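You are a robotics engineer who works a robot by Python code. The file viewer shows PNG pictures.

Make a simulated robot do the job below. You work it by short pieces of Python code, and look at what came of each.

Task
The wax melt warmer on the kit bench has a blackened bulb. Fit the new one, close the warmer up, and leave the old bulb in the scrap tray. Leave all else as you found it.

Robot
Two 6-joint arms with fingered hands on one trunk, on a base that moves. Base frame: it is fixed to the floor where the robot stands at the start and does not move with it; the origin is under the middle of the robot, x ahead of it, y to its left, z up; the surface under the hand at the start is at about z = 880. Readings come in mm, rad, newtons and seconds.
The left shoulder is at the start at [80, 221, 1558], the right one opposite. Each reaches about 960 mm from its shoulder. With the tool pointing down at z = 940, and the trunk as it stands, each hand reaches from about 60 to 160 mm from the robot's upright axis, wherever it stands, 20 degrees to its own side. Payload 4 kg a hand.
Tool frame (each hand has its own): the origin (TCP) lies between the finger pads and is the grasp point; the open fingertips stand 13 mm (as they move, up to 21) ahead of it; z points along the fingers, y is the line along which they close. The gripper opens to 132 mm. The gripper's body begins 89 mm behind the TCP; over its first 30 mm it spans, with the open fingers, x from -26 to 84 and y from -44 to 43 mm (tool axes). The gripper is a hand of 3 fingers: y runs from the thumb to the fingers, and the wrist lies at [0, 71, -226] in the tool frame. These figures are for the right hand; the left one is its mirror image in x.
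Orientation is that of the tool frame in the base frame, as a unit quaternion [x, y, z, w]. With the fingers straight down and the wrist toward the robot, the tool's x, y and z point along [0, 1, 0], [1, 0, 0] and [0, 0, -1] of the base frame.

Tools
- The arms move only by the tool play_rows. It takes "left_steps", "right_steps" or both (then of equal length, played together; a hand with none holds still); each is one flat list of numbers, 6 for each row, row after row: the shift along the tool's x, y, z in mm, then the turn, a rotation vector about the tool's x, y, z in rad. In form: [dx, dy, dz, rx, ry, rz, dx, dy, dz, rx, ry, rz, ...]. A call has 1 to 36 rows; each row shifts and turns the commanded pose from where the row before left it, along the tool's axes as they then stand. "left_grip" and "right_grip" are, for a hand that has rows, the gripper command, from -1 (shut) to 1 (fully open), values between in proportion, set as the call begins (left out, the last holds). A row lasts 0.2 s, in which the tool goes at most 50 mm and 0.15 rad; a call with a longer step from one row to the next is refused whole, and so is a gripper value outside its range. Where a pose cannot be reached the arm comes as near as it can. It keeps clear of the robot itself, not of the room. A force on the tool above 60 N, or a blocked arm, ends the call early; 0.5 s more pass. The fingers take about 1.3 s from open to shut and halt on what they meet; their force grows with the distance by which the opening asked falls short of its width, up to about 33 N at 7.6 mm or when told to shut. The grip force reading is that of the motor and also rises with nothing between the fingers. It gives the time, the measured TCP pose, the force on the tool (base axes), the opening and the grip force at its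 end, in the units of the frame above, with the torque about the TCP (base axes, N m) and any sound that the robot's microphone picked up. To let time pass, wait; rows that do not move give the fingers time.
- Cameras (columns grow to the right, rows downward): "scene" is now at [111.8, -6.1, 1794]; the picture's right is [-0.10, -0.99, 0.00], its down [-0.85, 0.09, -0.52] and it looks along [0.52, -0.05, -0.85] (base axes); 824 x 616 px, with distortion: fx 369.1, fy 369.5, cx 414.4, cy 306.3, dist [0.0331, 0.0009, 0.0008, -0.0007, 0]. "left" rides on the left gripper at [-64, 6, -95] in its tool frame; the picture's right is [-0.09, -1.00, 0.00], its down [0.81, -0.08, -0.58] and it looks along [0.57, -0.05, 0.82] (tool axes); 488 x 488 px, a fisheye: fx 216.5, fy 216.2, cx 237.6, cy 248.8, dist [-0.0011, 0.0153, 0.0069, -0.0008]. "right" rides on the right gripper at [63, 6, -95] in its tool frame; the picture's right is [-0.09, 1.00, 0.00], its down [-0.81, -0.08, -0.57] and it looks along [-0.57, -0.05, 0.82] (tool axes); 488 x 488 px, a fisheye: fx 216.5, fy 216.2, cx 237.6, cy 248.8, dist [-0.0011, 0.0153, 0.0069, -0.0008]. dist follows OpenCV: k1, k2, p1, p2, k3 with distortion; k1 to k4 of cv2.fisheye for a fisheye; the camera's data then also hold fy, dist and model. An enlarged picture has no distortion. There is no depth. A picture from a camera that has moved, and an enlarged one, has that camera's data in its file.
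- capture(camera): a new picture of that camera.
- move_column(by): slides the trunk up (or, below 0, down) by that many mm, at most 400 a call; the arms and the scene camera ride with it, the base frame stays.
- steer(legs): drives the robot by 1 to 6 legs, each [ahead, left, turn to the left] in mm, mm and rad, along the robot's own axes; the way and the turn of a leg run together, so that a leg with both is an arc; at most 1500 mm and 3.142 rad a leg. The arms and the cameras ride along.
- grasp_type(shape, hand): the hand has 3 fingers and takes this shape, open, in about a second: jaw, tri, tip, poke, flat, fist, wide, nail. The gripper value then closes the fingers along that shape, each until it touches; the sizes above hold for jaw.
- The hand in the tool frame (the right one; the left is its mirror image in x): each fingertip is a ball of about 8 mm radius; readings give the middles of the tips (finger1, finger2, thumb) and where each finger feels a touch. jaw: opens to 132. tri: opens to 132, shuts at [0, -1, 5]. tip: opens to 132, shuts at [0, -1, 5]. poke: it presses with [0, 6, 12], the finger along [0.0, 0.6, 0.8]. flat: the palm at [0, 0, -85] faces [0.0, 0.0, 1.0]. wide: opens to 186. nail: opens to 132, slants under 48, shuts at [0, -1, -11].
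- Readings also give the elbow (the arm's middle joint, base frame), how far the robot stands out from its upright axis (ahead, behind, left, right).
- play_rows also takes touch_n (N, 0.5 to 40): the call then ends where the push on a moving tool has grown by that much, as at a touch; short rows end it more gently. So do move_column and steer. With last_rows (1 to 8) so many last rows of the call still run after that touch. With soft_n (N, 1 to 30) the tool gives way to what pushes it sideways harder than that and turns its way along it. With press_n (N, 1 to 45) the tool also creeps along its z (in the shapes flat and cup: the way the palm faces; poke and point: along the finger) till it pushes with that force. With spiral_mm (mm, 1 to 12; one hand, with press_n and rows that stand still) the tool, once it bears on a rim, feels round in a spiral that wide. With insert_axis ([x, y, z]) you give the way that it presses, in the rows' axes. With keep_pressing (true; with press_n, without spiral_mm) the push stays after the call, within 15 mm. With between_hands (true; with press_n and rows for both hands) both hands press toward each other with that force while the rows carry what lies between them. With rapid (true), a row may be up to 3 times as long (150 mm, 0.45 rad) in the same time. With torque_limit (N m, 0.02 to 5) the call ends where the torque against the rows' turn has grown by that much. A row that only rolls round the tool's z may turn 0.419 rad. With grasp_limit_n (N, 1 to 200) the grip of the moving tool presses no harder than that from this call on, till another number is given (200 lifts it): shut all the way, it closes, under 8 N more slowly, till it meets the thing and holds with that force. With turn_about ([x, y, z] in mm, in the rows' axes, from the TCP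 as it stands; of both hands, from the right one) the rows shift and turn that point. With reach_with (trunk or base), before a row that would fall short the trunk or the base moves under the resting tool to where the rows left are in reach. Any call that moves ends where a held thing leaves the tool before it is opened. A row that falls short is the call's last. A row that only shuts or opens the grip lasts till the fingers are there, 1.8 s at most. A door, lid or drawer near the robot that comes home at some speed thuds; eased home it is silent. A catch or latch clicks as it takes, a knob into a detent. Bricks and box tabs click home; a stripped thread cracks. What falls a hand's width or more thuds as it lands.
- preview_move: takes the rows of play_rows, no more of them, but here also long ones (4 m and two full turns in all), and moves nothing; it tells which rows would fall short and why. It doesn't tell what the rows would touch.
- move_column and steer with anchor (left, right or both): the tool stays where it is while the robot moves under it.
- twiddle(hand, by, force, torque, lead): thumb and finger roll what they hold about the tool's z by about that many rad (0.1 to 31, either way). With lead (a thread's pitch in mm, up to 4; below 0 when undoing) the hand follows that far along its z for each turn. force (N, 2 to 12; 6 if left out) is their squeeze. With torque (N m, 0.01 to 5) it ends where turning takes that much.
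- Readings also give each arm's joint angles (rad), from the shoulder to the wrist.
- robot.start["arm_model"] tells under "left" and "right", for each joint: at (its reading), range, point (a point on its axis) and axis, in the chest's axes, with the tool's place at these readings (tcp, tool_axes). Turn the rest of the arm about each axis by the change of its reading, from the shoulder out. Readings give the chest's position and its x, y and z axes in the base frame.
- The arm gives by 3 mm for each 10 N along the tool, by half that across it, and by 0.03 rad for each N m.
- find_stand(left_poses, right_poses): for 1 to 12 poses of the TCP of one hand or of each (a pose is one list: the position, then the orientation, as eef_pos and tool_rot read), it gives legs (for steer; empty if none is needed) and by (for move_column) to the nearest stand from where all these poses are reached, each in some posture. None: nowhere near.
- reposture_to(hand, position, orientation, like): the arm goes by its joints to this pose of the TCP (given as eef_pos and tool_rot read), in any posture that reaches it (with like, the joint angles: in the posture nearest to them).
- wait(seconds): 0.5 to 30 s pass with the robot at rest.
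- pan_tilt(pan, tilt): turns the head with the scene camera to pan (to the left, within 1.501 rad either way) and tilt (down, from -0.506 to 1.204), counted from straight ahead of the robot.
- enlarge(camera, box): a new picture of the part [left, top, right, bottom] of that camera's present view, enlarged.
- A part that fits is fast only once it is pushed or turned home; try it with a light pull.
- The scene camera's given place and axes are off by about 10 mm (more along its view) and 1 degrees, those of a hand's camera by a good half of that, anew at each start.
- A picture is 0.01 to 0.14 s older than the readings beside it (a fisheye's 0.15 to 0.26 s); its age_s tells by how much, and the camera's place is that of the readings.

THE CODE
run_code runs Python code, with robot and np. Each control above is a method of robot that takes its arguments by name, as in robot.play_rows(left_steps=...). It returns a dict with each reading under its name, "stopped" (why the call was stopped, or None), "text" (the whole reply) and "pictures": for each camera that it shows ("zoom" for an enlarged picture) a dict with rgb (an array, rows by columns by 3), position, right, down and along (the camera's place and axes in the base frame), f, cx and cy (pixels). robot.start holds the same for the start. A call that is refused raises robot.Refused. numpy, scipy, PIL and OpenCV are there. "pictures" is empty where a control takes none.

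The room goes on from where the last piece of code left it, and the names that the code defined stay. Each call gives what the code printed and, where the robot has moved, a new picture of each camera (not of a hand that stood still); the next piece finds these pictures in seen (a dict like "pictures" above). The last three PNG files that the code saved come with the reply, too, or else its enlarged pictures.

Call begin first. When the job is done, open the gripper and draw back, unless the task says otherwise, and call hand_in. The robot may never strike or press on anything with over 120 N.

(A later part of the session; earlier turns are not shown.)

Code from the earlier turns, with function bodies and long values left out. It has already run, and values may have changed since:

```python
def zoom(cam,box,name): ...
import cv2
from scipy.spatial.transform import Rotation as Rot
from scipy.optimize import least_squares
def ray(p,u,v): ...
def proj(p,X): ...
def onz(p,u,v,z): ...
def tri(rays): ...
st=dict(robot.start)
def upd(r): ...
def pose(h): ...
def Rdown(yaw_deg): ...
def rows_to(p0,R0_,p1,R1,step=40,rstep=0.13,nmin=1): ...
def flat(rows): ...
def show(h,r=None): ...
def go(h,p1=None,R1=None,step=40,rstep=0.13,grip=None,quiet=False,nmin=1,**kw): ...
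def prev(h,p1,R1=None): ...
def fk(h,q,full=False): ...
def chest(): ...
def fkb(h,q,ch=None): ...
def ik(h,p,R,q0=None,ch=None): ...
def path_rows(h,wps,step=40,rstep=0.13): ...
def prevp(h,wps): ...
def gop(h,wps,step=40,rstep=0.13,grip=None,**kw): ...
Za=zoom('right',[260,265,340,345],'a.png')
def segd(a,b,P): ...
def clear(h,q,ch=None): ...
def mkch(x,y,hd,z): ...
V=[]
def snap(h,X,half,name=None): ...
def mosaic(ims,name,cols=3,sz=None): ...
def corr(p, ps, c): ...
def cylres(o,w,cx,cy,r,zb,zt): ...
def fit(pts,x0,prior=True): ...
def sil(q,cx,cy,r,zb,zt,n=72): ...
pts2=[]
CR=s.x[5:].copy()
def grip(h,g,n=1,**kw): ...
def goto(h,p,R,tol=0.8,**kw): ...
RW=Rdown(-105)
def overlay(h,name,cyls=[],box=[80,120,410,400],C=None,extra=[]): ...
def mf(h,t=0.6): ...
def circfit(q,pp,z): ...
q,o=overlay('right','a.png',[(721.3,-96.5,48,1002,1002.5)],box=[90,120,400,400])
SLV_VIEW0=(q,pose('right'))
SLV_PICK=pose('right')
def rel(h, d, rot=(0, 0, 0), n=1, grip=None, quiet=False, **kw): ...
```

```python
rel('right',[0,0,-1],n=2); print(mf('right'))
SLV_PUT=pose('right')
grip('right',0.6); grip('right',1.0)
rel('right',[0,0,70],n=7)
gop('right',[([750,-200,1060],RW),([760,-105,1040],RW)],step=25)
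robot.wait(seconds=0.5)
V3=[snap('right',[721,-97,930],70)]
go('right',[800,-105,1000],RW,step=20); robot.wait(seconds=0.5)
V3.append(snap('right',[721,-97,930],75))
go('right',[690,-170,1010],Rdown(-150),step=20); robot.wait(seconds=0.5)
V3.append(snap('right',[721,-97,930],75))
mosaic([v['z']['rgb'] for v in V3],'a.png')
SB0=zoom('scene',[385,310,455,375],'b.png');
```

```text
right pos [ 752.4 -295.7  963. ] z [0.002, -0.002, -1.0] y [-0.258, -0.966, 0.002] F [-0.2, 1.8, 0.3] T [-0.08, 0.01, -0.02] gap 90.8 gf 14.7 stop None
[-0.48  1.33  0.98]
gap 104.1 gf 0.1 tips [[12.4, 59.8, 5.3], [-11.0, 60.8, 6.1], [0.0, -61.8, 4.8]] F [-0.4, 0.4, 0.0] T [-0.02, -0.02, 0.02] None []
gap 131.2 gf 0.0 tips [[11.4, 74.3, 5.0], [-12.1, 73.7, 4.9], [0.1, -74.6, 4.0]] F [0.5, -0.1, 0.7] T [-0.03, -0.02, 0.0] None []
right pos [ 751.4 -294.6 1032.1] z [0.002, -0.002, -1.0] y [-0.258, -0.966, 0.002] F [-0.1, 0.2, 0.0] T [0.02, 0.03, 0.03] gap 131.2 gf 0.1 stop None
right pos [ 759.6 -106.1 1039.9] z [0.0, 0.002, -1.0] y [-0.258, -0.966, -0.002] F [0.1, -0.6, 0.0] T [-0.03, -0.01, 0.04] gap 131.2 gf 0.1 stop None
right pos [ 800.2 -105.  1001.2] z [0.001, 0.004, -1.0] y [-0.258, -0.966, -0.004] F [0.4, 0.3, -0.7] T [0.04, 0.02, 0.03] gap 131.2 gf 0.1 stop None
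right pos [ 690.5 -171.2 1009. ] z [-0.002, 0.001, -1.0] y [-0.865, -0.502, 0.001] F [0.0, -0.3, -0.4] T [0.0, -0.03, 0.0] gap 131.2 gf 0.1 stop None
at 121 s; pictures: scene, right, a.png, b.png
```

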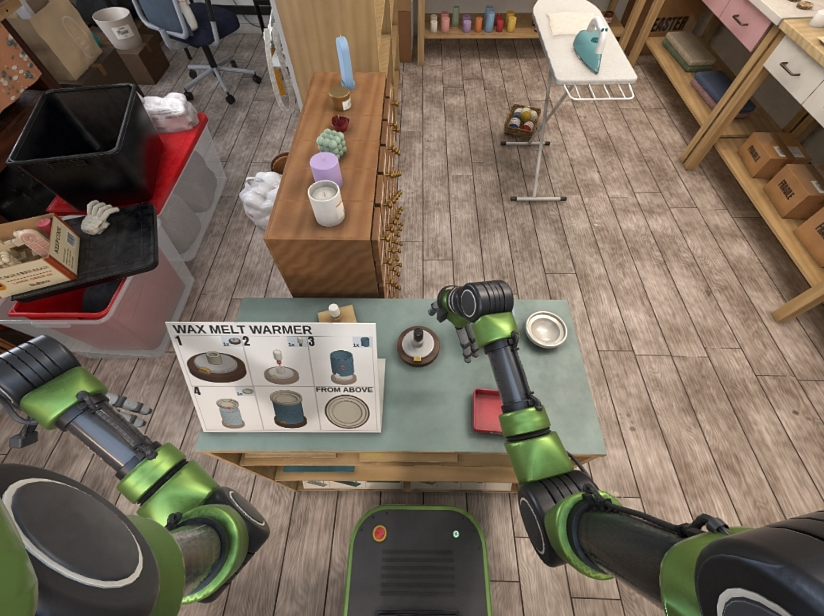

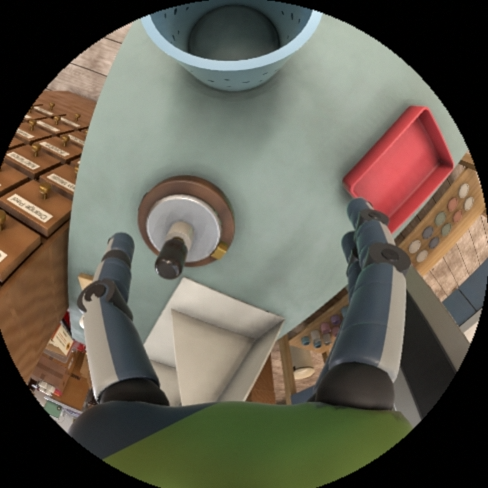

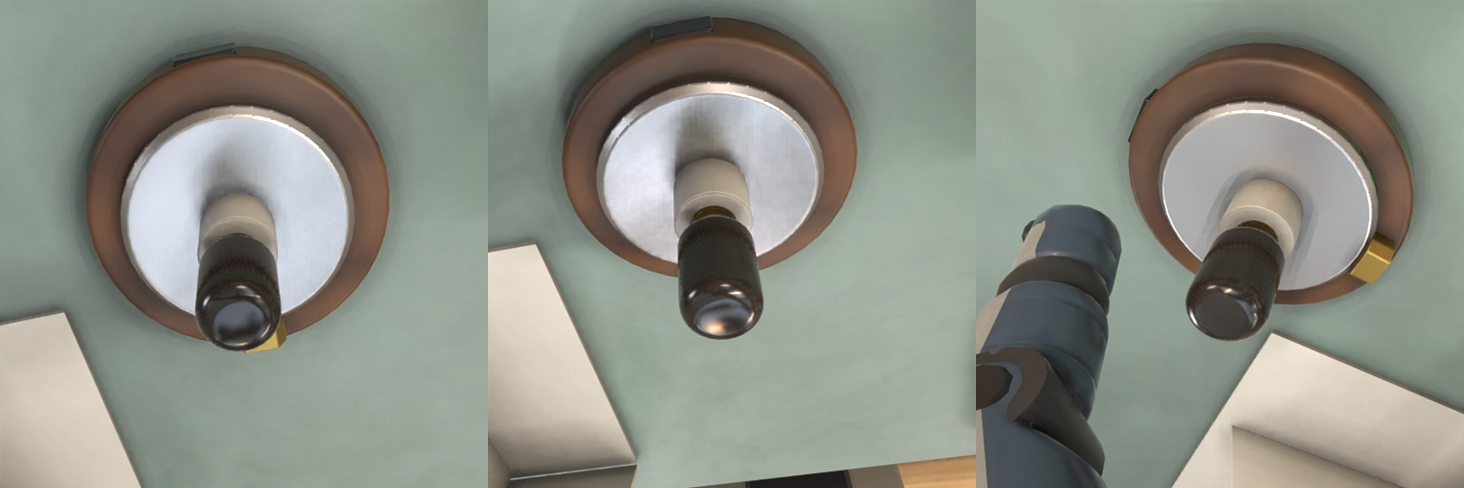

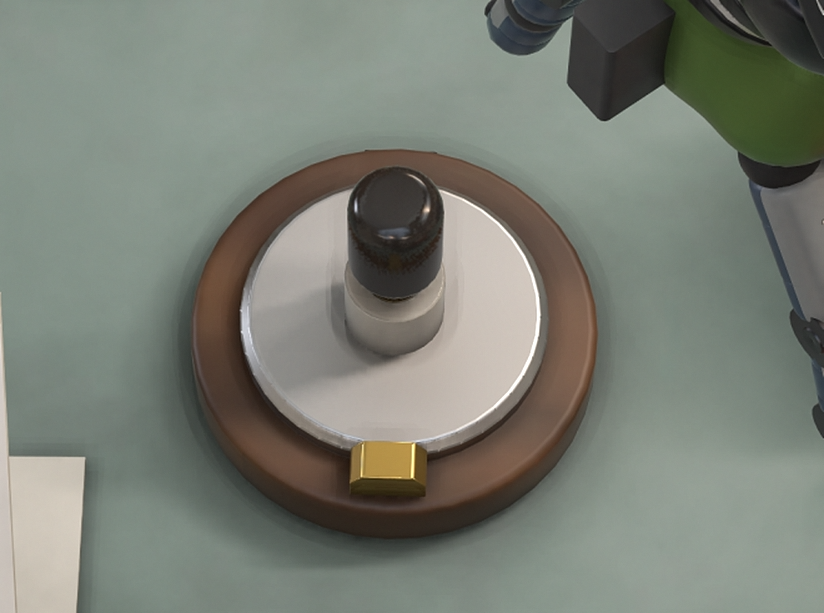

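```python
Q3=[corr(v['z'],v['pose'],CR) for v in V3]
print('top',tri([ray(q,*u) for q,u in zip(Q3,[(238,318),(236,315),(250,313)])]))
ims=[]
for q in Q3:
    o=q['rgb'].copy()
    for c,col in (((720.5,-96.5,12,940,975),(255,0,0)),((720.5,-96.5,13.5,908,930),(0,255,0)),((720.5,-96.5,44,901,907),(0,0,255)),((720.5,-96.5,59,880,900),(255,255,0))):
        cv2.polylines(o,[np.round(sil(q,*c)).astype(np.int32)],True,col,1)
    ims.append(cv2.resize(o[0:380,50:450],None,fx=1.5,fy=1.5))
mosaic(ims,'a.png')
```

```text
top (array([720.16, -96.47, 967.03]), [np.float64(0.4949378511506998), np.float64(0.638478384578736), np.float64(0.3761427703680835)])
at 121 s; pictures: a.png
```

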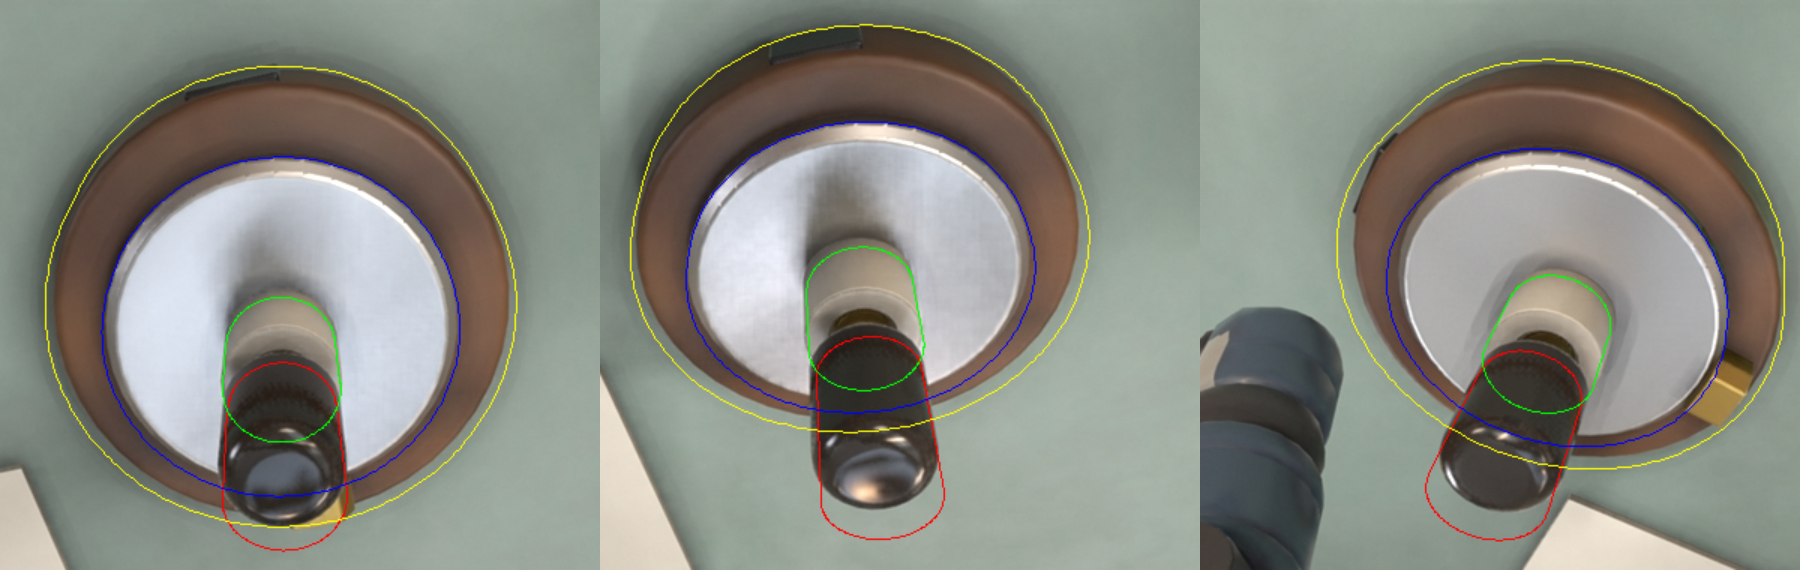

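```python
BC=np.array([720.3,-96.5])
def Rside(az_deg,tilt_deg):
    # tool z points along azimuth az, tilted down by tilt; camera (tool x) up for right hand
    a=np.radians(az_deg); t=np.radians(tilt_deg)
    z=np.array([np.cos(a)*np.cos(t),np.sin(a)*np.cos(t),-np.sin(t)])
    x=np.array([np.cos(a)*np.sin(t),np.sin(a)*np.sin(t),np.cos(t)])
    return Rot.from_matrix(np.stack([x,np.cross(z,x),z],1))
for az in (20,30,40):
  for tl in (20,25,30):
    RH=Rside(az,tl); u=np.array([np.cos(np.radians(az)),np.sin(np.radians(az))])
    tipc=np.r_[BC-51*u,906]; p=tipc-RH.apply([-12,8,5])
    q,e=ik('right',p,RH); print(az,tl,p,q,round(e,1),fkb('right',q)[2][5])
print(st['right_joint angles'])
for yaw in (-90,-100,-110):
  for p in ([720,-96.5,952],[720,-96.5,1020],[528,-265,920],[831,120,942],[831,120,1000]):
    q,e=ik('left',p,Rdown(yaw),[0,.6,0,.9,-.7,-1.5,-1.6]); print(yaw,p,q,round(e,1),clear('left',q))
```

```text
20 20 [ 669.08 -106.63  918.99] [-0.17 -0.12  0.    1.23  1.56 -0.97 -0.15] 0.0 [ 494.   -245.65  996.16]
20 25 [ 670.15 -106.24  918.99] [-0.18 -0.13  0.    1.3   1.43 -0.96  0.03] 0.0 [ 502.14 -242.69 1014.34]
20 30 [ 671.21 -105.85  918.89] [-0.19 -0.13  0.    1.36  1.32 -0.97  0.2 ] 0.0 [ 511.73 -239.19 1031.7 ]
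30 20 [ 671.62 -115.37  918.99] [-0.05 -0.04  0.    1.15  1.43 -1.23 -0.17] 0.0 [ 523.34 -282.68  996.16]
30 25 [ 672.6  -114.8   918.99] [-0.06 -0.05  0.    1.22  1.35 -1.23 -0.03] 0.0 [ 530.84 -278.34 1014.34]
30 30 [ 673.58 -114.24  918.89] [-0.08 -0.05  0.    1.28  1.26 -1.23  0.12] 0.0 [ 539.68 -273.23 1031.7 ]
40 20 [ 675.63 -123.54  918.99] [ 0.03  0.07  0.    1.02  1.33 -1.46 -0.23] 0.0 [ 558.66 -314.04  996.16]
40 25 [ 676.5  -122.81  918.99] [ 0.01  0.05  0.    1.11  1.26 -1.45 -0.1 ] 0.0 [ 565.29 -308.47 1014.34]
40 30 [ 677.37 -122.08  918.89] [-0.01  0.05  0.    1.17  1.2  -1.45  0.02] 0.0 [ 573.11 -301.9  1031.7 ]
[-0.248, 0.106, 0.0, 1.71, 0.272, -1.171, 2.723]
-90 [720, -96.5, 952] [-0.53  0.59  0.    0.83 -0.56 -1.84 -0.96] 0.0 [136.  99. 128. 128. 106.]
-90 [720, -96.5, 1020] [-0.53  0.55  0.    1.09 -0.61 -2.01 -1.1 ] 5.8 [145. 120. 134. 113.  91.]
-90 [528, -265, 920] [-0.98  0.68  0.    0.57 -0.31 -1.88 -0.47] 0.0 [267. 267. 296. 266. 289.]
-90 [831, 120, 942] [-0.1   0.65  0.    0.69 -0.68 -1.53 -1.25] 0.0 [ 97.  60. 162. 163. 135.]
-90 [831, 120, 1000] [-0.1   0.59  0.    0.97 -0.68 -1.7  -1.39] 0.0 [106.  83. 162. 158. 106.]
-100 [720, -96.5, 952] [-0.54  0.54  0.    0.91 -0.62 -1.78 -1.11] 0.0 [143. 100. 126. 126.  96.]
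-100 [720, -96.5, 1020] [-0.54  0.51  0.    1.16 -0.66 -1.95 -1.25] 0.0 [151. 123. 133. 111.  80.]
-100 [528, -265, 920] [-1.    0.64  0.    0.65 -0.41 -1.85 -0.63] 0.0 [270. 269. 296. 266. 279.]
-100 [831, 120, 942] [-0.11  0.59  0.    0.8  -0.7  -1.46 -1.41] 0.0 [ 99.  51. 154. 158. 133.]
-100 [831, 120, 1000] [-0.11  0.54  0.    1.05 -0.7  -1.62 -1.54] 0.0 [109.  78. 158. 156. 104.]
-110 [720, -96.5, 952] [-0.55  0.5   0.    0.98 -0.66 -1.7  -1.27] 0.0 [149. 101. 123. 123.  88.]
-110 [720, -96.5, 1020] [-0.55  0.48  0.    1.21 -0.69 -1.87 -1.4 ] 0.0 [157. 125. 130. 110.  70.]
-110 [528, -265, 920] [-1.01  0.59  0.    0.72 -0.49 -1.82 -0.79] 0.0 [271. 271. 297. 266. 268.]
-110 [831, 120, 942] [-0.11  0.53  0.    0.89 -0.71 -1.38 -1.57] 0.0 [105.  44. 143. 154. 134.]
-110 [831, 120, 1000] [-0.11  0.5   0.    1.12 -0.69 -1.53 -1.7 ] 0.0 [114.  74. 153. 152. 105.]
at 121 s; pictures: none, as the robot has not moved
```

```python
def jpath(h,q0,q1,n=None):
    q0=np.array(q0,float); q1=np.array(q1,float)
    n=n or int(np.ceil(np.abs(q1-q0).max()/0.1))
    out=[]
    for t in np.linspace(0,1,n+1)[1:]:
        P,M,pts=fkb(h,q0+t*(q1-q0)); U,_,Vt=np.linalg.svd(M); out.append((P,Rot.from_matrix(U@Vt),pts,q0+t*(q1-q0)))
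    return out
RH=Rside(30,22); uH=np.array([np.cos(np.radians(30)),np.sin(np.radians(30))])
PH=np.r_[BC-51*uH,906]-RH.apply([-12,8,5]); print(PH)
qa,e=ik('right',[640,-260,1110],Rdown(-135)); print(qa,e)
pre=PH+np.r_[-70*uH,130]
qb,e=ik('right',pre,RH,[-0.05,-0.04,0,1.15,1.43,-1.23,-0.17]); print(qb,e)
for P,R,pts,q in jpath('right',qa,qb)[::3]: print(P.round(),pts[5].round(),pts[3].round(),clear('right',q))
```

```text
[ 672.01 -115.14  919.  ]
[ 0.01  0.09  0.    2.04  0.54 -1.64  2.4 ] 3.3219732234776887e-13
[ 0.09 -0.32  0.    1.83  1.28 -1.46  0.23] 1.2919860848021391e-12
[ 639. -259. 1101.] [ 587. -311. 1326.] [ 275. -270. 1187.] [381. 348. 295. 249. 296.]
[ 639. -252. 1077.] [ 576. -314. 1296.] [ 255. -267. 1184.] [389. 343. 283. 240. 274.]
[ 639. -239. 1057.] [ 564. -316. 1267.] [ 234. -265. 1182.] [397. 338. 275. 232. 251.]
[ 639. -222. 1043.] [ 548. -318. 1239.] [ 214. -261. 1181.] [407. 335. 271. 223. 229.]
[ 637. -202. 1035.] [ 531. -319. 1211.] [ 194. -258. 1182.] [416. 335. 271. 214. 210.]
[ 632. -182. 1033.] [ 511. -319. 1184.] [ 173. -254. 1183.] [427. 338. 272. 206. 197.]
[ 623. -164. 1039.] [ 489. -318. 1158.] [ 153. -249. 1186.] [438. 342. 275. 200. 191.]
[ 611. -150. 1049.] [ 466. -316. 1134.] [ 134. -244. 1190.] [450. 347. 278. 198. 195.]
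at 121 s; pictures: none, as the robot has not moved
```

```python
gop('right',[([680,-190,1060],Rdown(-145)),([640,-260,1110],Rdown(-135))],step=30)
grip('right',-1,grasp_limit_n=20)
pre=PH+np.r_[-50*uH,110]
qb,e=ik('right',pre,RH,qb)
w=[(P,R) for P,R,_,_ in jpath('right',st['right_joint angles'],qb)]
w[-1]=(pre,RH)
rows=path_rows('right',w,50,0.149); print(len(rows))
r=robot.preview_move(right_steps=flat(rows[:36])); print(r['text'])
if 'every row' in r['text']:
    gop('right',w,step=50,rstep=0.149); print(st['right_joint angles'])
```

```text
right pos [ 637.3 -261.  1110.2] z [0.004, -0.006, -1.0] y [-0.712, -0.702, 0.001] F [-0.1, 0.3, 0.4] T [0.01, -0.06, -0.04] gap 131.2 gf 0.0 stop None
gap 0.1 gf 19.3 tips [[11.3, 5.3, 4.4], [-12.2, 3.5, 4.6], [-0.1, -1.8, 2.8]] F [0.0, -0.3, 0.8] T [0.04, -0.02, 0.02] None []
23
every row is in reach
right fingertips at the last pose, as now bent (base frame): [[639.0, -136.0, 1038.0], [631.0, -139.0, 1016.0], [631.0, -135.0, 1028.0]]
right pos [ 628.1 -136.5 1027.6] z [0.802, 0.466, -0.375] y [0.502, -0.865, -0.002] F [-1.0, -0.4, 0.0] T [0.01, -0.01, 0.01] gap 0.1 gf 19.9 stop None
[0.033, -0.267, 0.0, 1.733, 1.295, -1.389, 0.197]
at 133 s; pictures: scene, right
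```

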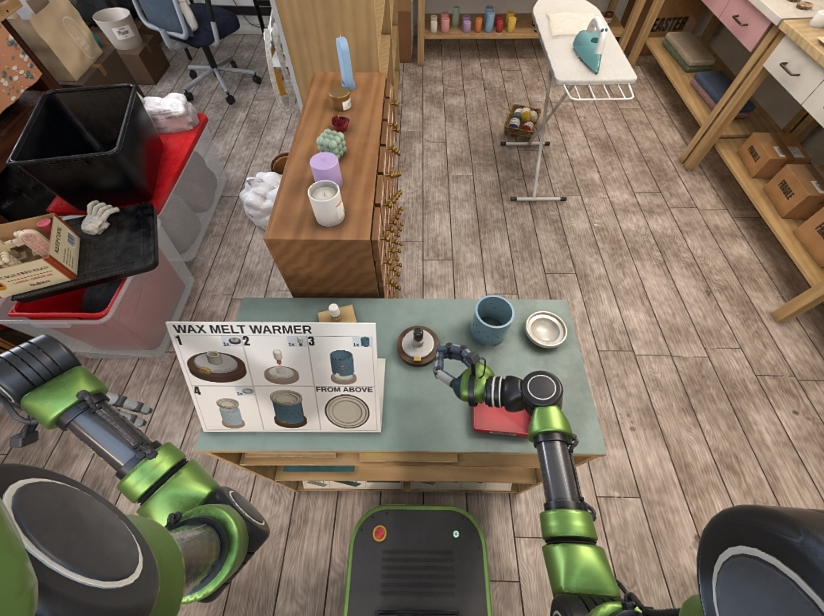

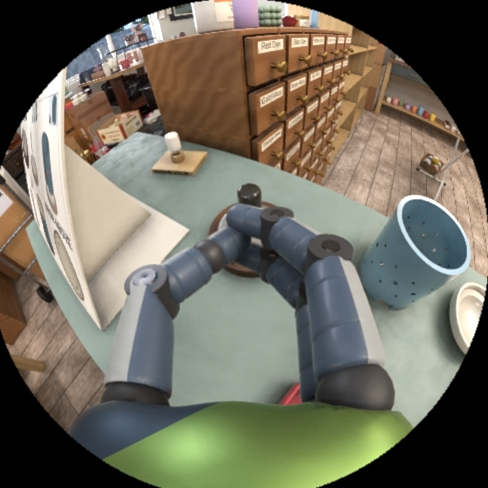

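```python
grip('right',-0.9); grip('right',-0.97)
gop('right',[(PH+np.r_[-40*uH,40],RH)],step=15)
goto('right',PH+np.r_[0,0,14],RH,step=8,touch_n=3)
zoom('scene',[385,300,525,420],'b.png');
for p,yaw in (([560,520,1200],-110),([600,400,1200],-120),([680,250,1200],-120),([760,130,1200],-120),([820,60,1150],-110),([800,0,1080],-105),([740,-96,1050],-105)):
    q,e=ik('left',p,Rdown(yaw),[0,.6,0,.9,-.7,-1.5,-1.6]); print(yaw,p,q,round(e,1),clear('left',q))
```

```text
gap 5.7 gf 0.1 tips [[12.3, 11.3, 5.2], [-12.0, 11.0, 5.2], [-0.2, -11.6, 3.3]] F [-0.5, 0.1, 0.4] T [-0.02, 0.01, 0.0] None []
gap 0.0 gf 20.0 tips [[12.6, 2.5, 4.0], [-11.9, 3.5, 4.3], [-0.3, -0.7, 2.0]] F [0.1, -0.4, 0.1] T [-0.02, 0.0, 0.01] None []
right pos [ 638.7 -136.6  961.2] z [0.802, 0.466, -0.374] y [0.502, -0.865, -0.001] F [-1.5, 0.8, 0.4] T [0.02, 0.03, 0.02] gap 0.0 gf 19.7 stop None
right pos [ 673.7 -114.3  933.4] z [0.804, 0.465, -0.37] y [0.501, -0.865, 0.001] F [0.7, -0.2, 0.3] T [-0.04, -0.02, 0.06] gap 0.0 gf 19.8 stop None
-110 [560, 520, 1200] [ 0.91  0.24  0.    2.14 -0.28 -1.72 -2.85] 0.0 [297. 297. 293. 237. 291.]
-120 [600, 400, 1200] [ 0.61  0.14  0.    2.28 -0.35 -1.79 -2.78] 0.0 [279. 275. 259. 185. 231.]
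-120 [680, 250, 1200] [ 0.15  0.23  0.    2.16 -0.62 -1.9  -2.48] 0.0 [224. 219. 229. 147. 168.]
-120 [760, 130, 1200] [-0.11  0.43  0.    1.85 -0.72 -1.93 -2.25] 0.0 [176. 176. 240. 168. 153.]
-110 [820, 60, 1150] [-0.21  0.58  0.    1.42 -0.74 -1.89 -1.87] 0.0 [150. 150. 231. 181. 135.]
-105 [800, 0, 1080] [-0.32  0.57  0.    1.24 -0.72 -1.86 -1.59] 0.0 [134. 123. 176. 145.  84.]
-105 [740, -96, 1050] [-0.52  0.55  0.    1.18 -0.69 -1.93 -1.38] 0.0 [150. 133. 154. 119.  75.]
at 141 s; pictures: scene, right, b.png
```

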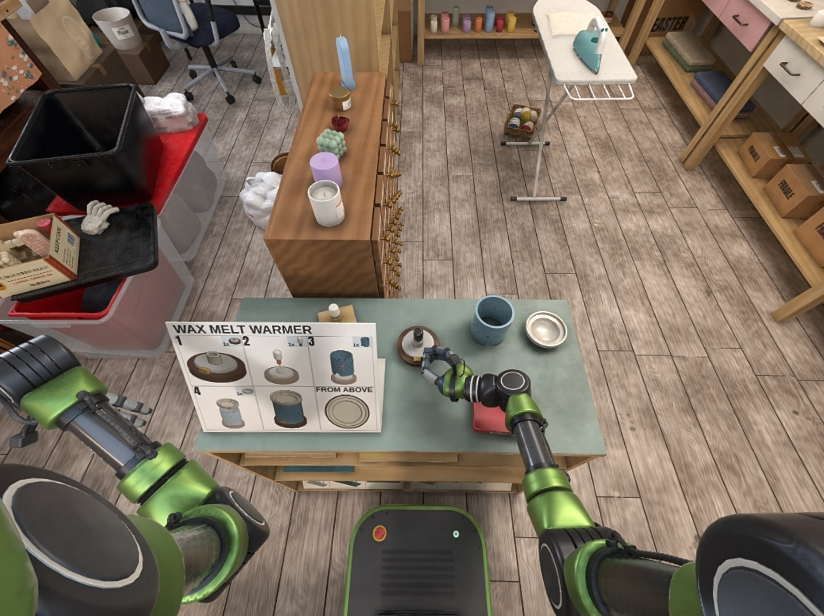

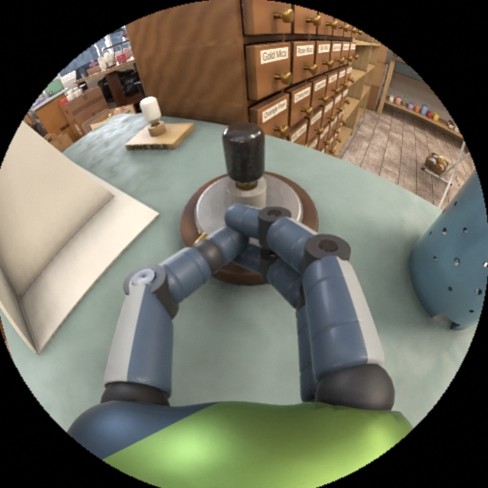

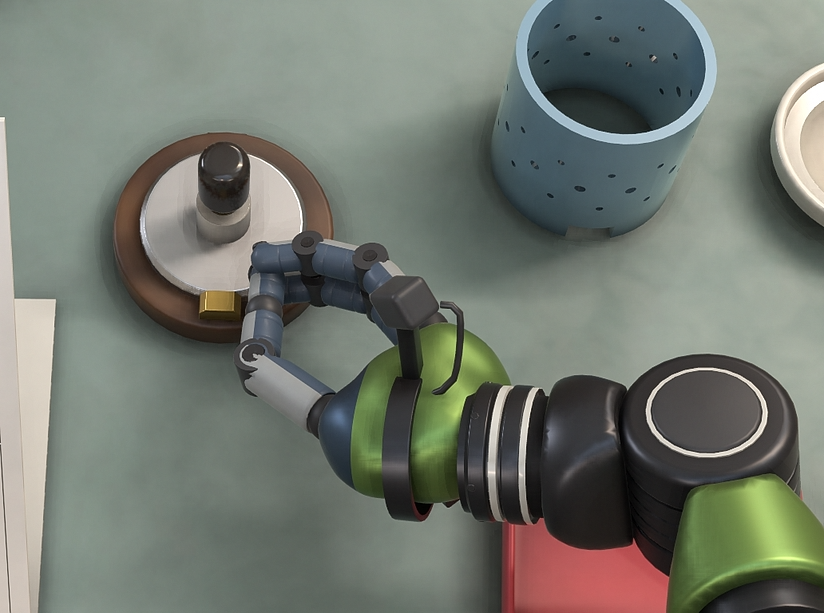

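```python
w=[([550,520,1210],Rdown(-110)),([600,400,1210],Rdown(-120)),([680,250,1210],Rdown(-120)),([780,120,1205],Rdown(-120)),([830,90,1150],Rdown(-110))]
r=prevp('left',w)
if 'every row' in r['text']:
    gop('left',w,step=25); print(st['left_joint angles'],st['chest position'],clear('left',st['left_joint angles'])); show('right')
```

```text
16 every row is in reach
left fingertips at the last pose, as now bent (base frame): [[794.0, 23.0, 1147.0], [816.0, 15.0, 1147.0], [856.0, 159.0, 1149.0]]
left pos [ 831.6   85.9 1151.1] z [-0.002, 0.0, -1.0] y [-0.343, -0.939, 0.0] F [-0.4, -0.3, -0.1] T [-0.01, -0.01, -0.01] gap 131.9 gf 0.1 stop None
[-0.164, 0.581, 0.0, 1.435, -0.735, -1.864, -1.916] [163.6, -34.7, 1557.5] [148. 148. 237. 187. 141.]
right pos [ 672.8 -115.7  932.1] z [0.804, 0.465, -0.37] y [0.501, -0.865, 0.001] F [-1.1, 0.5, 0.2] T [-0.02, -0.04, -0.01] gap 0.0 gf 20.0 stop None
at 148 s; pictures: scene, left
```

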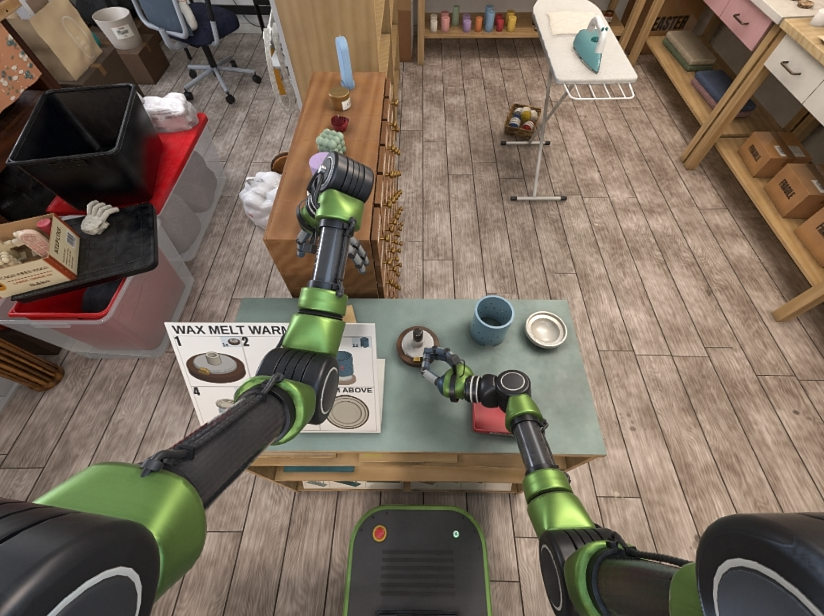

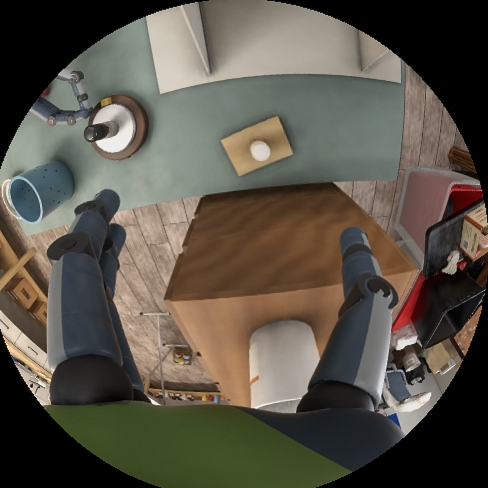

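```python
NB=np.array([831,120,955.]); OB=np.array([720.3,-96.5,967.])
robot.wait(seconds=0.5)
VL=[(snap('left',NB,42),snap('left',OB,42))]
r=upd(robot.grasp_type(shape='tip',hand='left')); print(st['left_fingertips'],st['left_finger_gap'])
for g in (0,-0.4,-0.62): grip('left',g)
grip('left',-0.2)
go('left',[835,90,1060],Rdown(-100),step=20); robot.wait(seconds=0.5); print(clear('left',st['left_joint angles']))
VL.append((snap('left',NB,42),snap('left',OB,42)))
go('left',[810,-20,1060],Rdown(-110),step=20); robot.wait(seconds=0.5); print(clear('left',st['left_joint angles']))
VL.append((snap('left',NB,42),snap('left',OB,42)))
mosaic([v[0]['z']['rgb'] for v in VL]+[v[1]['z']['rgb'] for v in VL],'a.png')
```

```text
[[-12.7, 73.6, 5.2], [12.3, 74.1, 5.3], [1.1, -74.5, 3.5]] 131.9
gap 65.7 gf 0.0 tips [[-12.2, 40.9, 4.9], [12.0, 41.0, 5.5], [-0.8, -41.9, 4.3]] F [0.9, -0.1, 0.5] T [-0.02, 0.01, -0.02] None []
gap 38.4 gf 0.1 tips [[-12.1, 26.8, 5.1], [12.6, 27.8, 5.1], [0.9, -27.5, 3.9]] F [-0.4, 1.2, -0.5] T [0.0, -0.01, 0.02] None []
gap 23.6 gf 0.0 tips [[-11.8, 17.3, 3.5], [12.0, 17.8, 4.2], [-0.9, -18.6, 2.7]] F [0.4, 0.5, -0.7] T [-0.02, 0.01, 0.04] None []
gap 52.0 gf 0.0 tips [[-11.8, 33.8, 5.3], [12.0, 34.3, 4.7], [-0.2, -34.9, 4.5]] F [0.4, 0.1, 0.2] T [0.01, -0.01, -0.02] None []
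left pos [ 834.8   92.9 1062.6] z [-0.002, 0.002, -1.0] y [-0.177, -0.984, -0.002] F [0.9, -0.2, -0.3] T [-0.01, 0.0, 0.01] gap 52.3 gf 0.1 stop None
[121. 112. 185. 162.  99.]
left pos [ 810.   -18.8 1059.2] z [0.006, 0.001, -1.0] y [-0.339, -0.941, -0.003] F [0.1, -0.5, -0.7] T [-0.02, 0.02, -0.01] gap 52.3 gf 0.0 stop None
[130. 114. 170. 152.  89.]
at 158 s; pictures: scene, left, a.png
```

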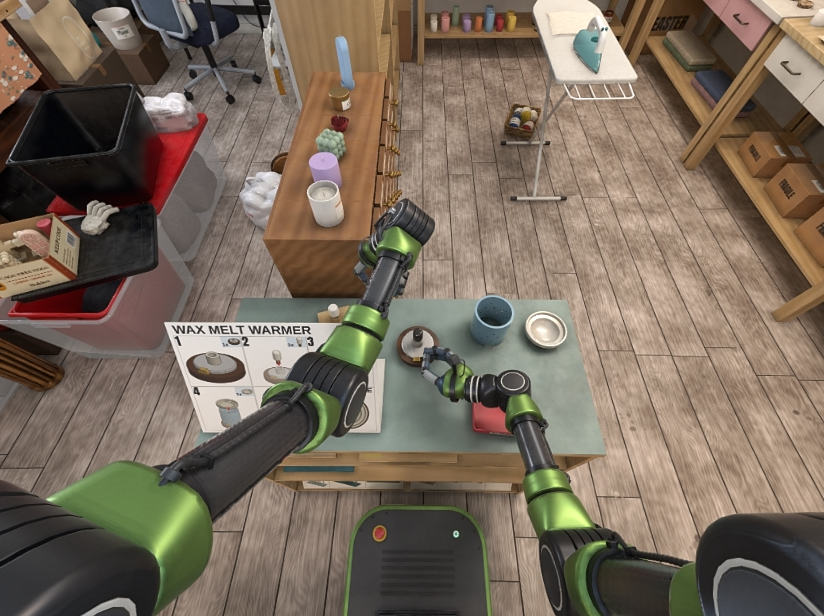

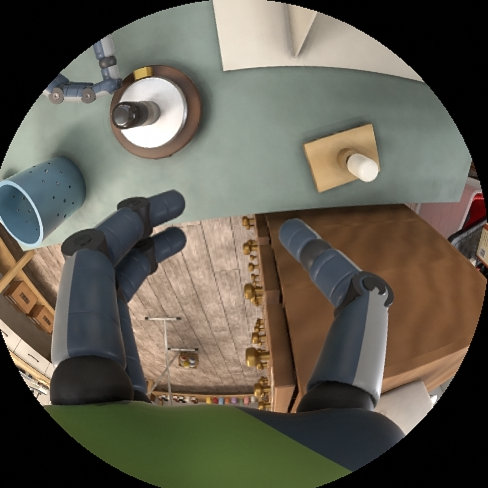

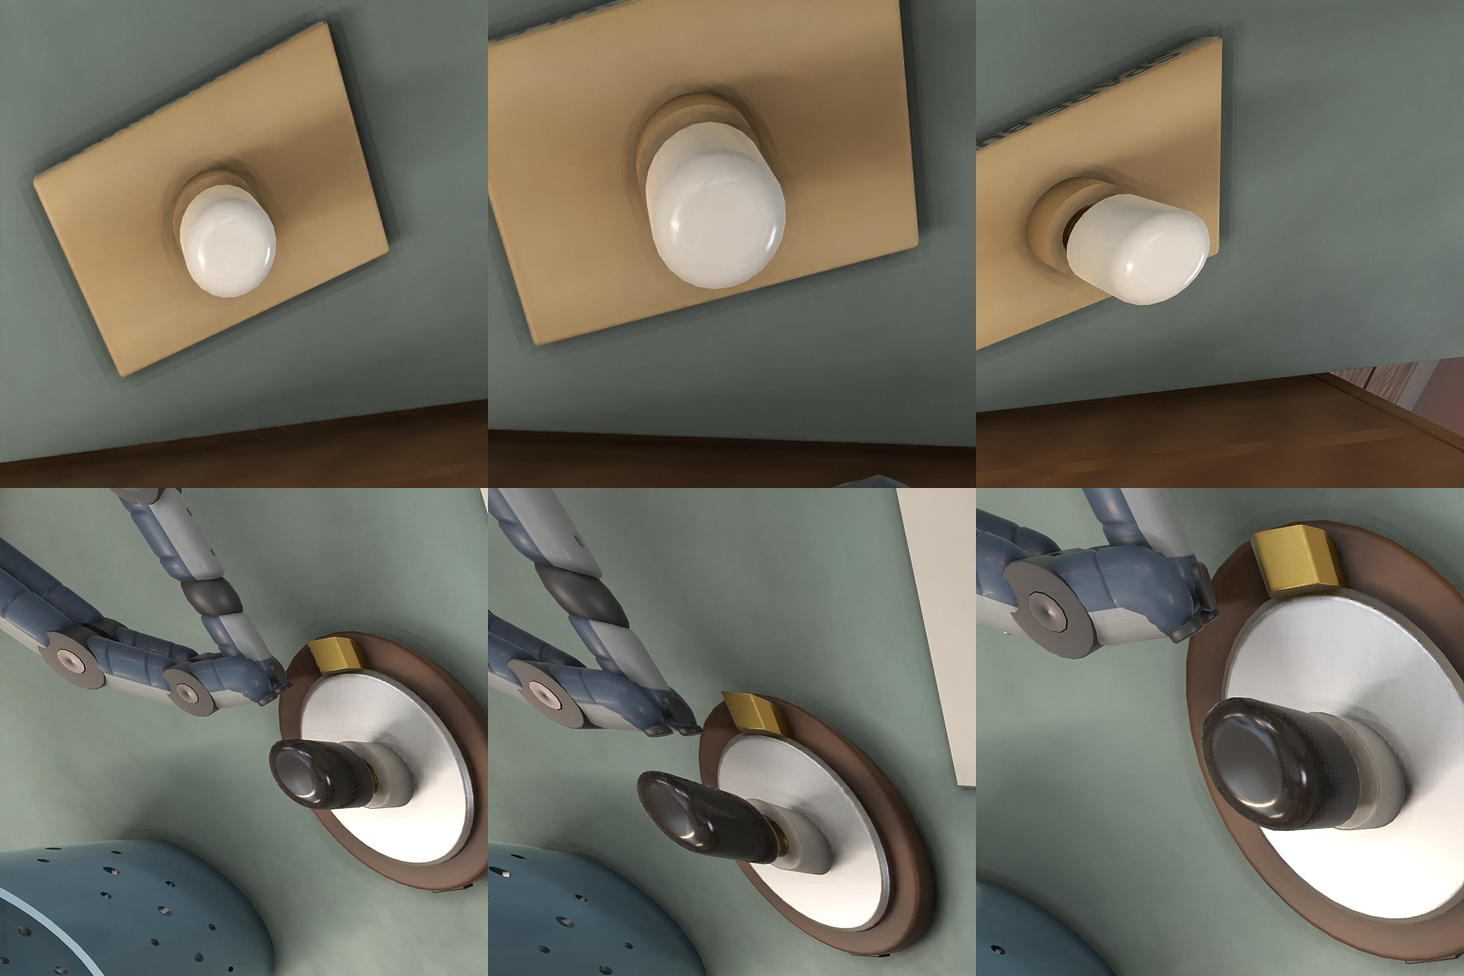

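```python
RL=Rdown(-100)
gop('left',[([750,-90,1045],RL)],step=20)
goto('left',[720.3,-96.5,1005],RL,step=10,touch_n=3); robot.wait(seconds=0.5); print(clear('left',st['left_joint angles']))
VL.append((snap('left',NB,42),snap('left',OB,42)))
q,o=overlay('left',None,[(720.3,-96.5,12.5,932,965)],box=[140,100,350,310])
upd(robot.capture(camera='right'))
q2,o2=overlay('right',None,[(720.3,-96.5,12.5,932,965)],box=[140,20,360,240])
mosaic([o,o2,VL[-1][1]['z']['rgb']],'a.png')
zoom('scene',[360,250,540,420],'b.png');
```

```text
left pos [ 749.5  -91.1 1041.8] z [-0.004, 0.002, -1.0] y [-0.171, -0.985, -0.002] F [-0.7, 0.0, 0.7] T [0.02, 0.01, -0.02] gap 52.3 gf 0.0 stop None
left pos [ 720.5  -96.5 1005.2] z [0.0, 0.004, -1.0] y [-0.173, -0.985, -0.004] F [-0.2, 0.0, 0.5] T [-0.03, -0.02, 0.01] gap 52.3 gf 0.1 stop None
[152. 121. 130. 114.  85.]
at 164 s; pictures: scene, left, a.png, b.png
```

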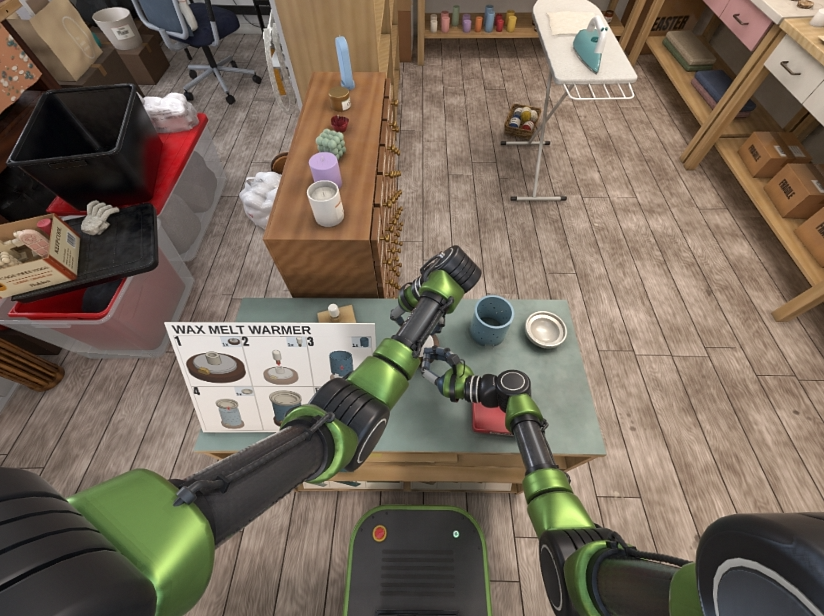

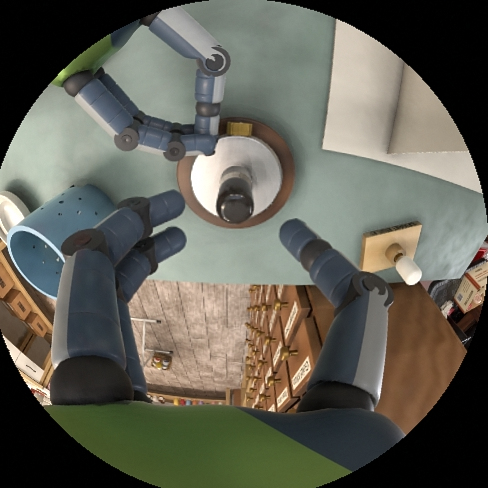

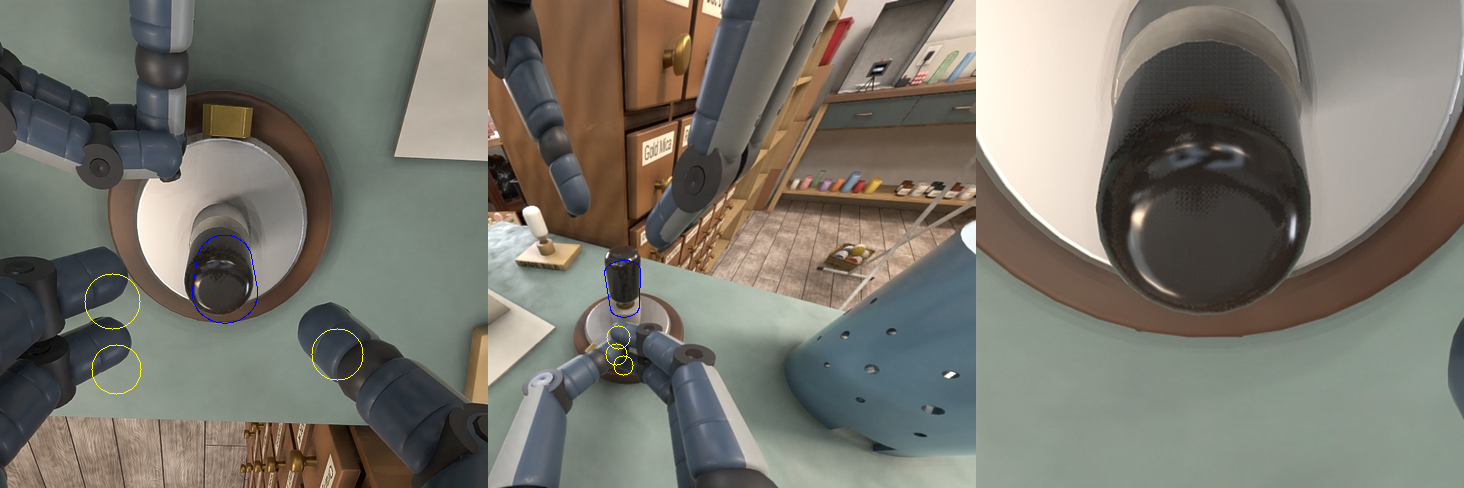

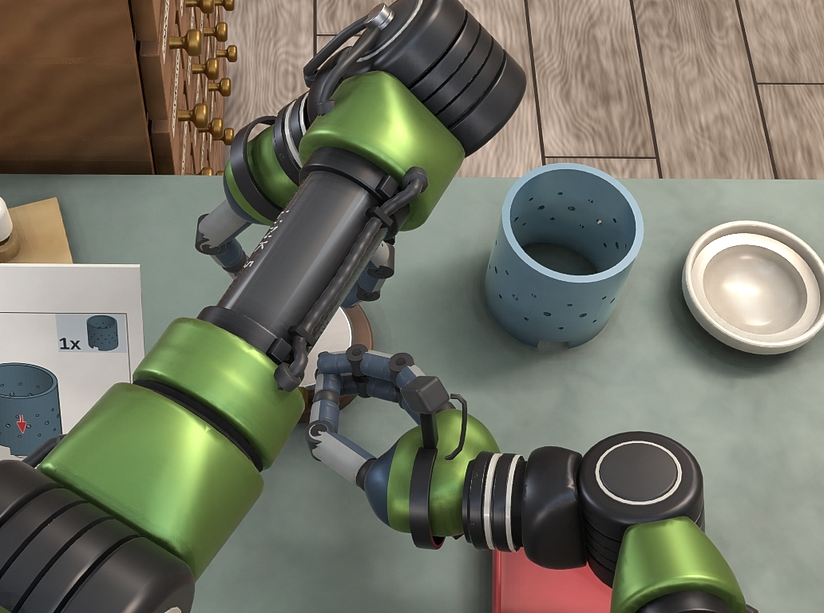

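```python
SR_old=snap('right',[720.3,-96.5,945],45)
SR_new=snap('right',NB-[0,0,35],45)
PL,RLm=pose('left')
SR_lt=snap('right',PL,70)
SL_t=snap('left',PL,80)
SL_tips=np.array(st['left_fingertips'])
mosaic([SR_old['z']['rgb'],SR_new['z']['rgb'],SR_lt['z']['rgb'],SL_t['z']['rgb'],VL[3][0]['z']['rgb']],'a.png')
print(SL_tips)
for d,X in ((SR_lt,PL+RLm.apply(SL_tips)),(SL_t,PL+RLm.apply(SL_tips))): print(proj(d['z'],X),d['z']['f'])
print(proj(SR_old['z'],[[720.3,-96.5,967],[720.3,-96.5,924]]),SR_old['z']['f'])
```

```text
[[-11.8  33.8   5.3]
 [ 12.   34.3   4.7]
 [ -0.2 -34.9   4.5]]
[[274.75 150.86]
 [293.36 136.82]
 [211.32 131.7 ]] 113.8
[[ 69.18 164.67]
 [ 74.74 269.75]
 [419.94 246.88]] 597.3
[[232.42 111.42]
 [251.68 391.9 ]] 973.7
at 164 s; pictures: a.png
```

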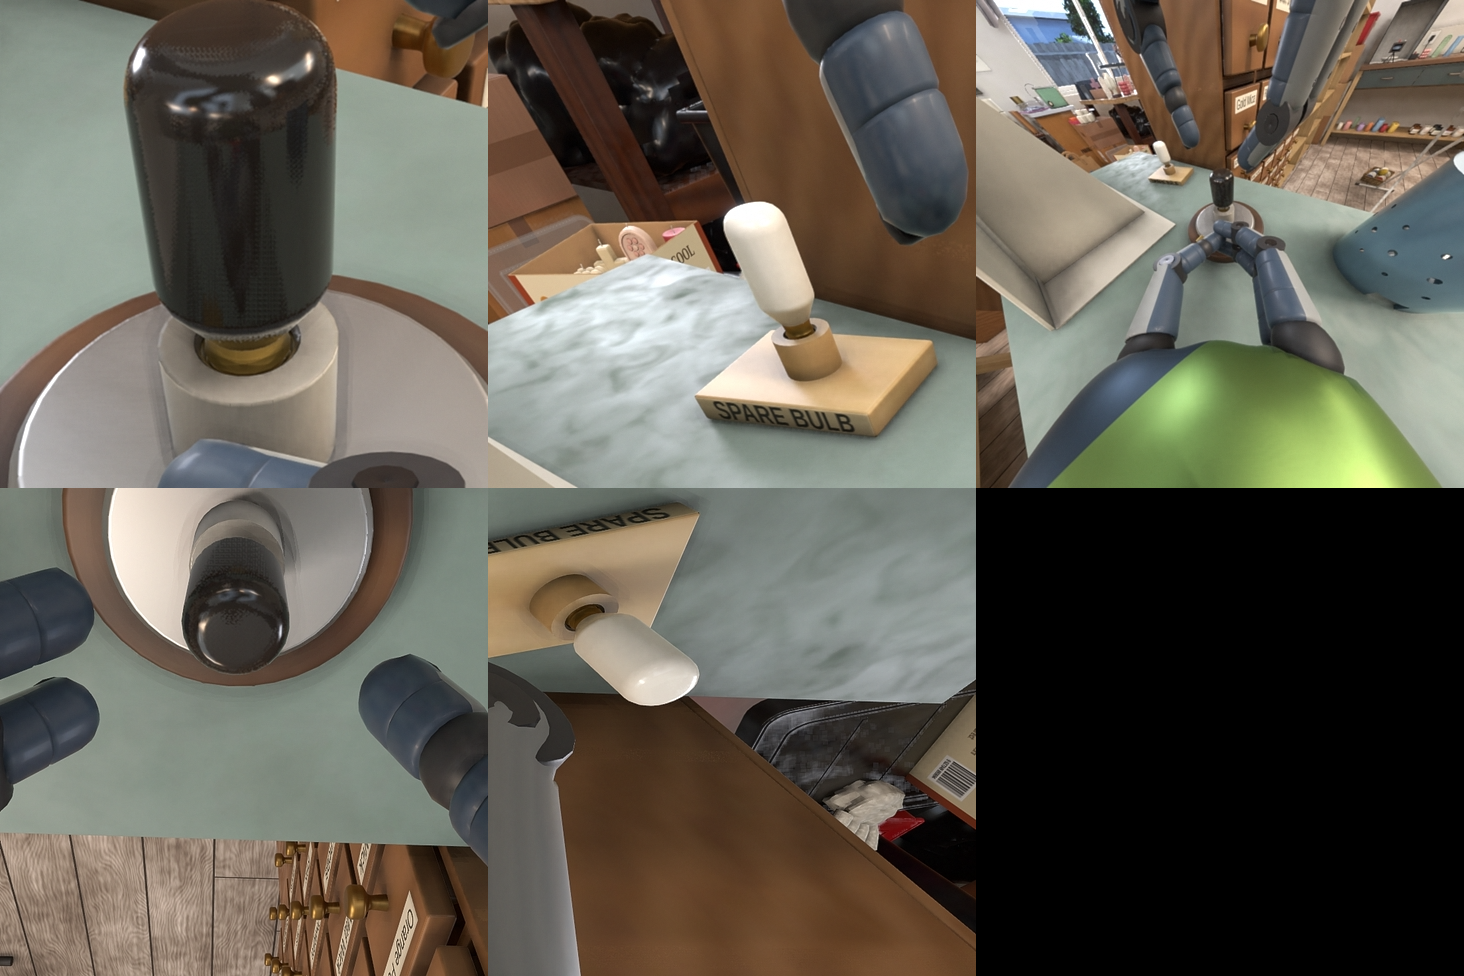

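```python
P2pose=(np.array([797.,-228.7,1109.5]),Rot.from_matrix(np.stack([np.cross([-0.908,0.419,0.003],[-0.003,0.001,-1.0]),[-0.908,0.419,0.003],[-0.003,0.001,-1.0]],1)))
obs=[]
def add(h,d,name,uv,w=1): obs.append((h,d['z'],d['pose'],name,uv,w))
for n,uv in dict(NT=(231,252),A=(35,182),B=(325,22),C=(388,249),D=(122,376)).items(): add('left',VL[0][0],n,uv)
for n,uv in dict(NT=(232,222),C=(430,243),D=(49,344)).items(): add('left',VL[1][0],n,uv)
for n,uv in dict(NT=(191,262),B=(245,38),C=(242,253)).items(): add('left',VL[2][0],n,uv)
for n,uv in dict(NT=(179,193),B=(210,25)).items(): add('left',VL[3][0],n,uv)
for v,uv in zip(VL,[(293,282),(184,318),(267,274),(230,228)]): add('left',v[1],'OT',uv)
for v,uv in zip(V3,[(238,318),(236,315),(250,313)]): add('right',v,'OT',uv)
add('right',SR_old,'OT',(232,32))
for n,uv in dict(NT=(264,210),B=(208,395),A=(382,416),D=(446,340)).items(): add('right',SR_new,n,uv)
for n,uv in dict(NT=(252,342),A=(222,108),B=(339,243),D=(84,180)).items(): add('right',dict(z=Za,pose=P2pose),n,uv,0.5)
names=['NT','OT','A','B','C','D']
X0=dict(NT=NB,OT=OB,A=[800,80,890],B=[805,165,890],C=[865,160,890],D=[860,75,890])
known=[]
for t,uv in zip(SL_tips,[(52,122),(60,228),(400,212)]): known.append(('left',SL_t['z'],SL_t['pose'],SL_t['pose'][0]+SL_t['pose'][1].apply(t),uv))
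known.append(('right',SR_new['z'],SR_new['pose'],SL_t['pose'][0]+SL_t['pose'][1].apply(SL_tips[2]),(434,195)))
qv,pv=SLV_VIEW0; inv=np.r_[-CR[:3],-CR[3:]]; q_raw=corr(qv,pv,inv)
for t,uv in zip([[11.9,74.3,5],[-11.9,73.8,5.3],[0.1,-75,4]],[(373,176),(361,215),(90,217)]): known.append(('right',q_raw,pv,pv[0]+pv[1].apply(t),uv))
def perp(o,w,X):
    a=np.cross(w,[0.3,0.2,1.]); a/=np.linalg.norm(a); b=np.cross(w,a); return [(X-o)@a,(X-o)@b]
def f(x):
    C=dict(right=x[:6],left=x[6:12]); Xs=x[12:30].reshape(-1,3); out=[]
    for h,z,ps,n,uv,w in obs: out+=list(w*np.array(perp(*ray(corr(z,ps,C[h]),*uv),Xs[names.index(n)])))
    for h,z,ps,X,uv in known: out+=perp(*ray(corr(z,ps,C[h]),*uv),X)
    for v,pp in zip(V,pts2):
        q=corr(v['z'],v['pose'],C['right'])
        for u in pp[::3]: out.append(0.7*cylres(*ray(q,*u),*x[30:35]))
    return np.r_[out,x[0:3]/4*.7,x[3:6]/.008*.7,x[6:9]/4*.7,x[9:12]/.008*.7]
s=least_squares(f,np.r_[np.zeros(12),np.concatenate([X0[n] for n in names]),721,-96.5,54,1003,1016],loss='soft_l1')
print('R',s.x[:3],s.x[3:6]*1000,'L',s.x[6:9],s.x[9:12]*1000); print(dict(zip(names,s.x[12:30].reshape(-1,3))),s.x[30:])
print(s.fun[:2*len(obs)+2*len(known)].reshape(-1,2).T, np.std(s.fun))
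```

```text
R [ 1.19  1.08 -5.59] [ 9.37 -7.92 -8.47] L [ 7.23 -3.08 -3.18] [-1.67 -1.68 -6.73]
{'NT': array([832.31, 122.83, 950.92]), 'OT': array([721.2 , -96.25, 974.32]), 'A': array([808.07,  67.89, 887.73]), 'B': array([789.39, 165.23, 890.19]), 'C': array([856.62, 178.16, 889.96]), 'D': array([875.32,  80.51, 888.71])} [ 721.33  -95.52   53.75 1008.66 1021.66]
[[-1.09 -0.16  0.01 -0.32 -0.11  0.59  1.06  0.77 -0.53  0.2  -0.53  1.17
  -0.03  0.03 -1.3  -0.28  0.17 -0.73 -0.38  0.64 -0.32 -0.22 -0.34  0.44
  -0.37  0.15 -0.22  0.11 -0.38 -0.06  0.23 -1.79 -0.22  0.24  0.85 -0.3 ]
 [ 0.61  0.21 -0.24 -0.02  0.23 -0.79 -0.3  -0.69  0.31 -0.03  0.25 -0.88
   0.53  0.28 -1.86  1.84  0.68  0.23 -0.31 -1.54  0.64  0.12 -1.    0.21
   0.69  1.38 -0.83  1.63 -1.16  0.51 -0.54 -0.18 -4.81  0.17  0.55  2.05]] 0.7255447697448818
at 164 s; pictures: none, as the robot has not moved
```

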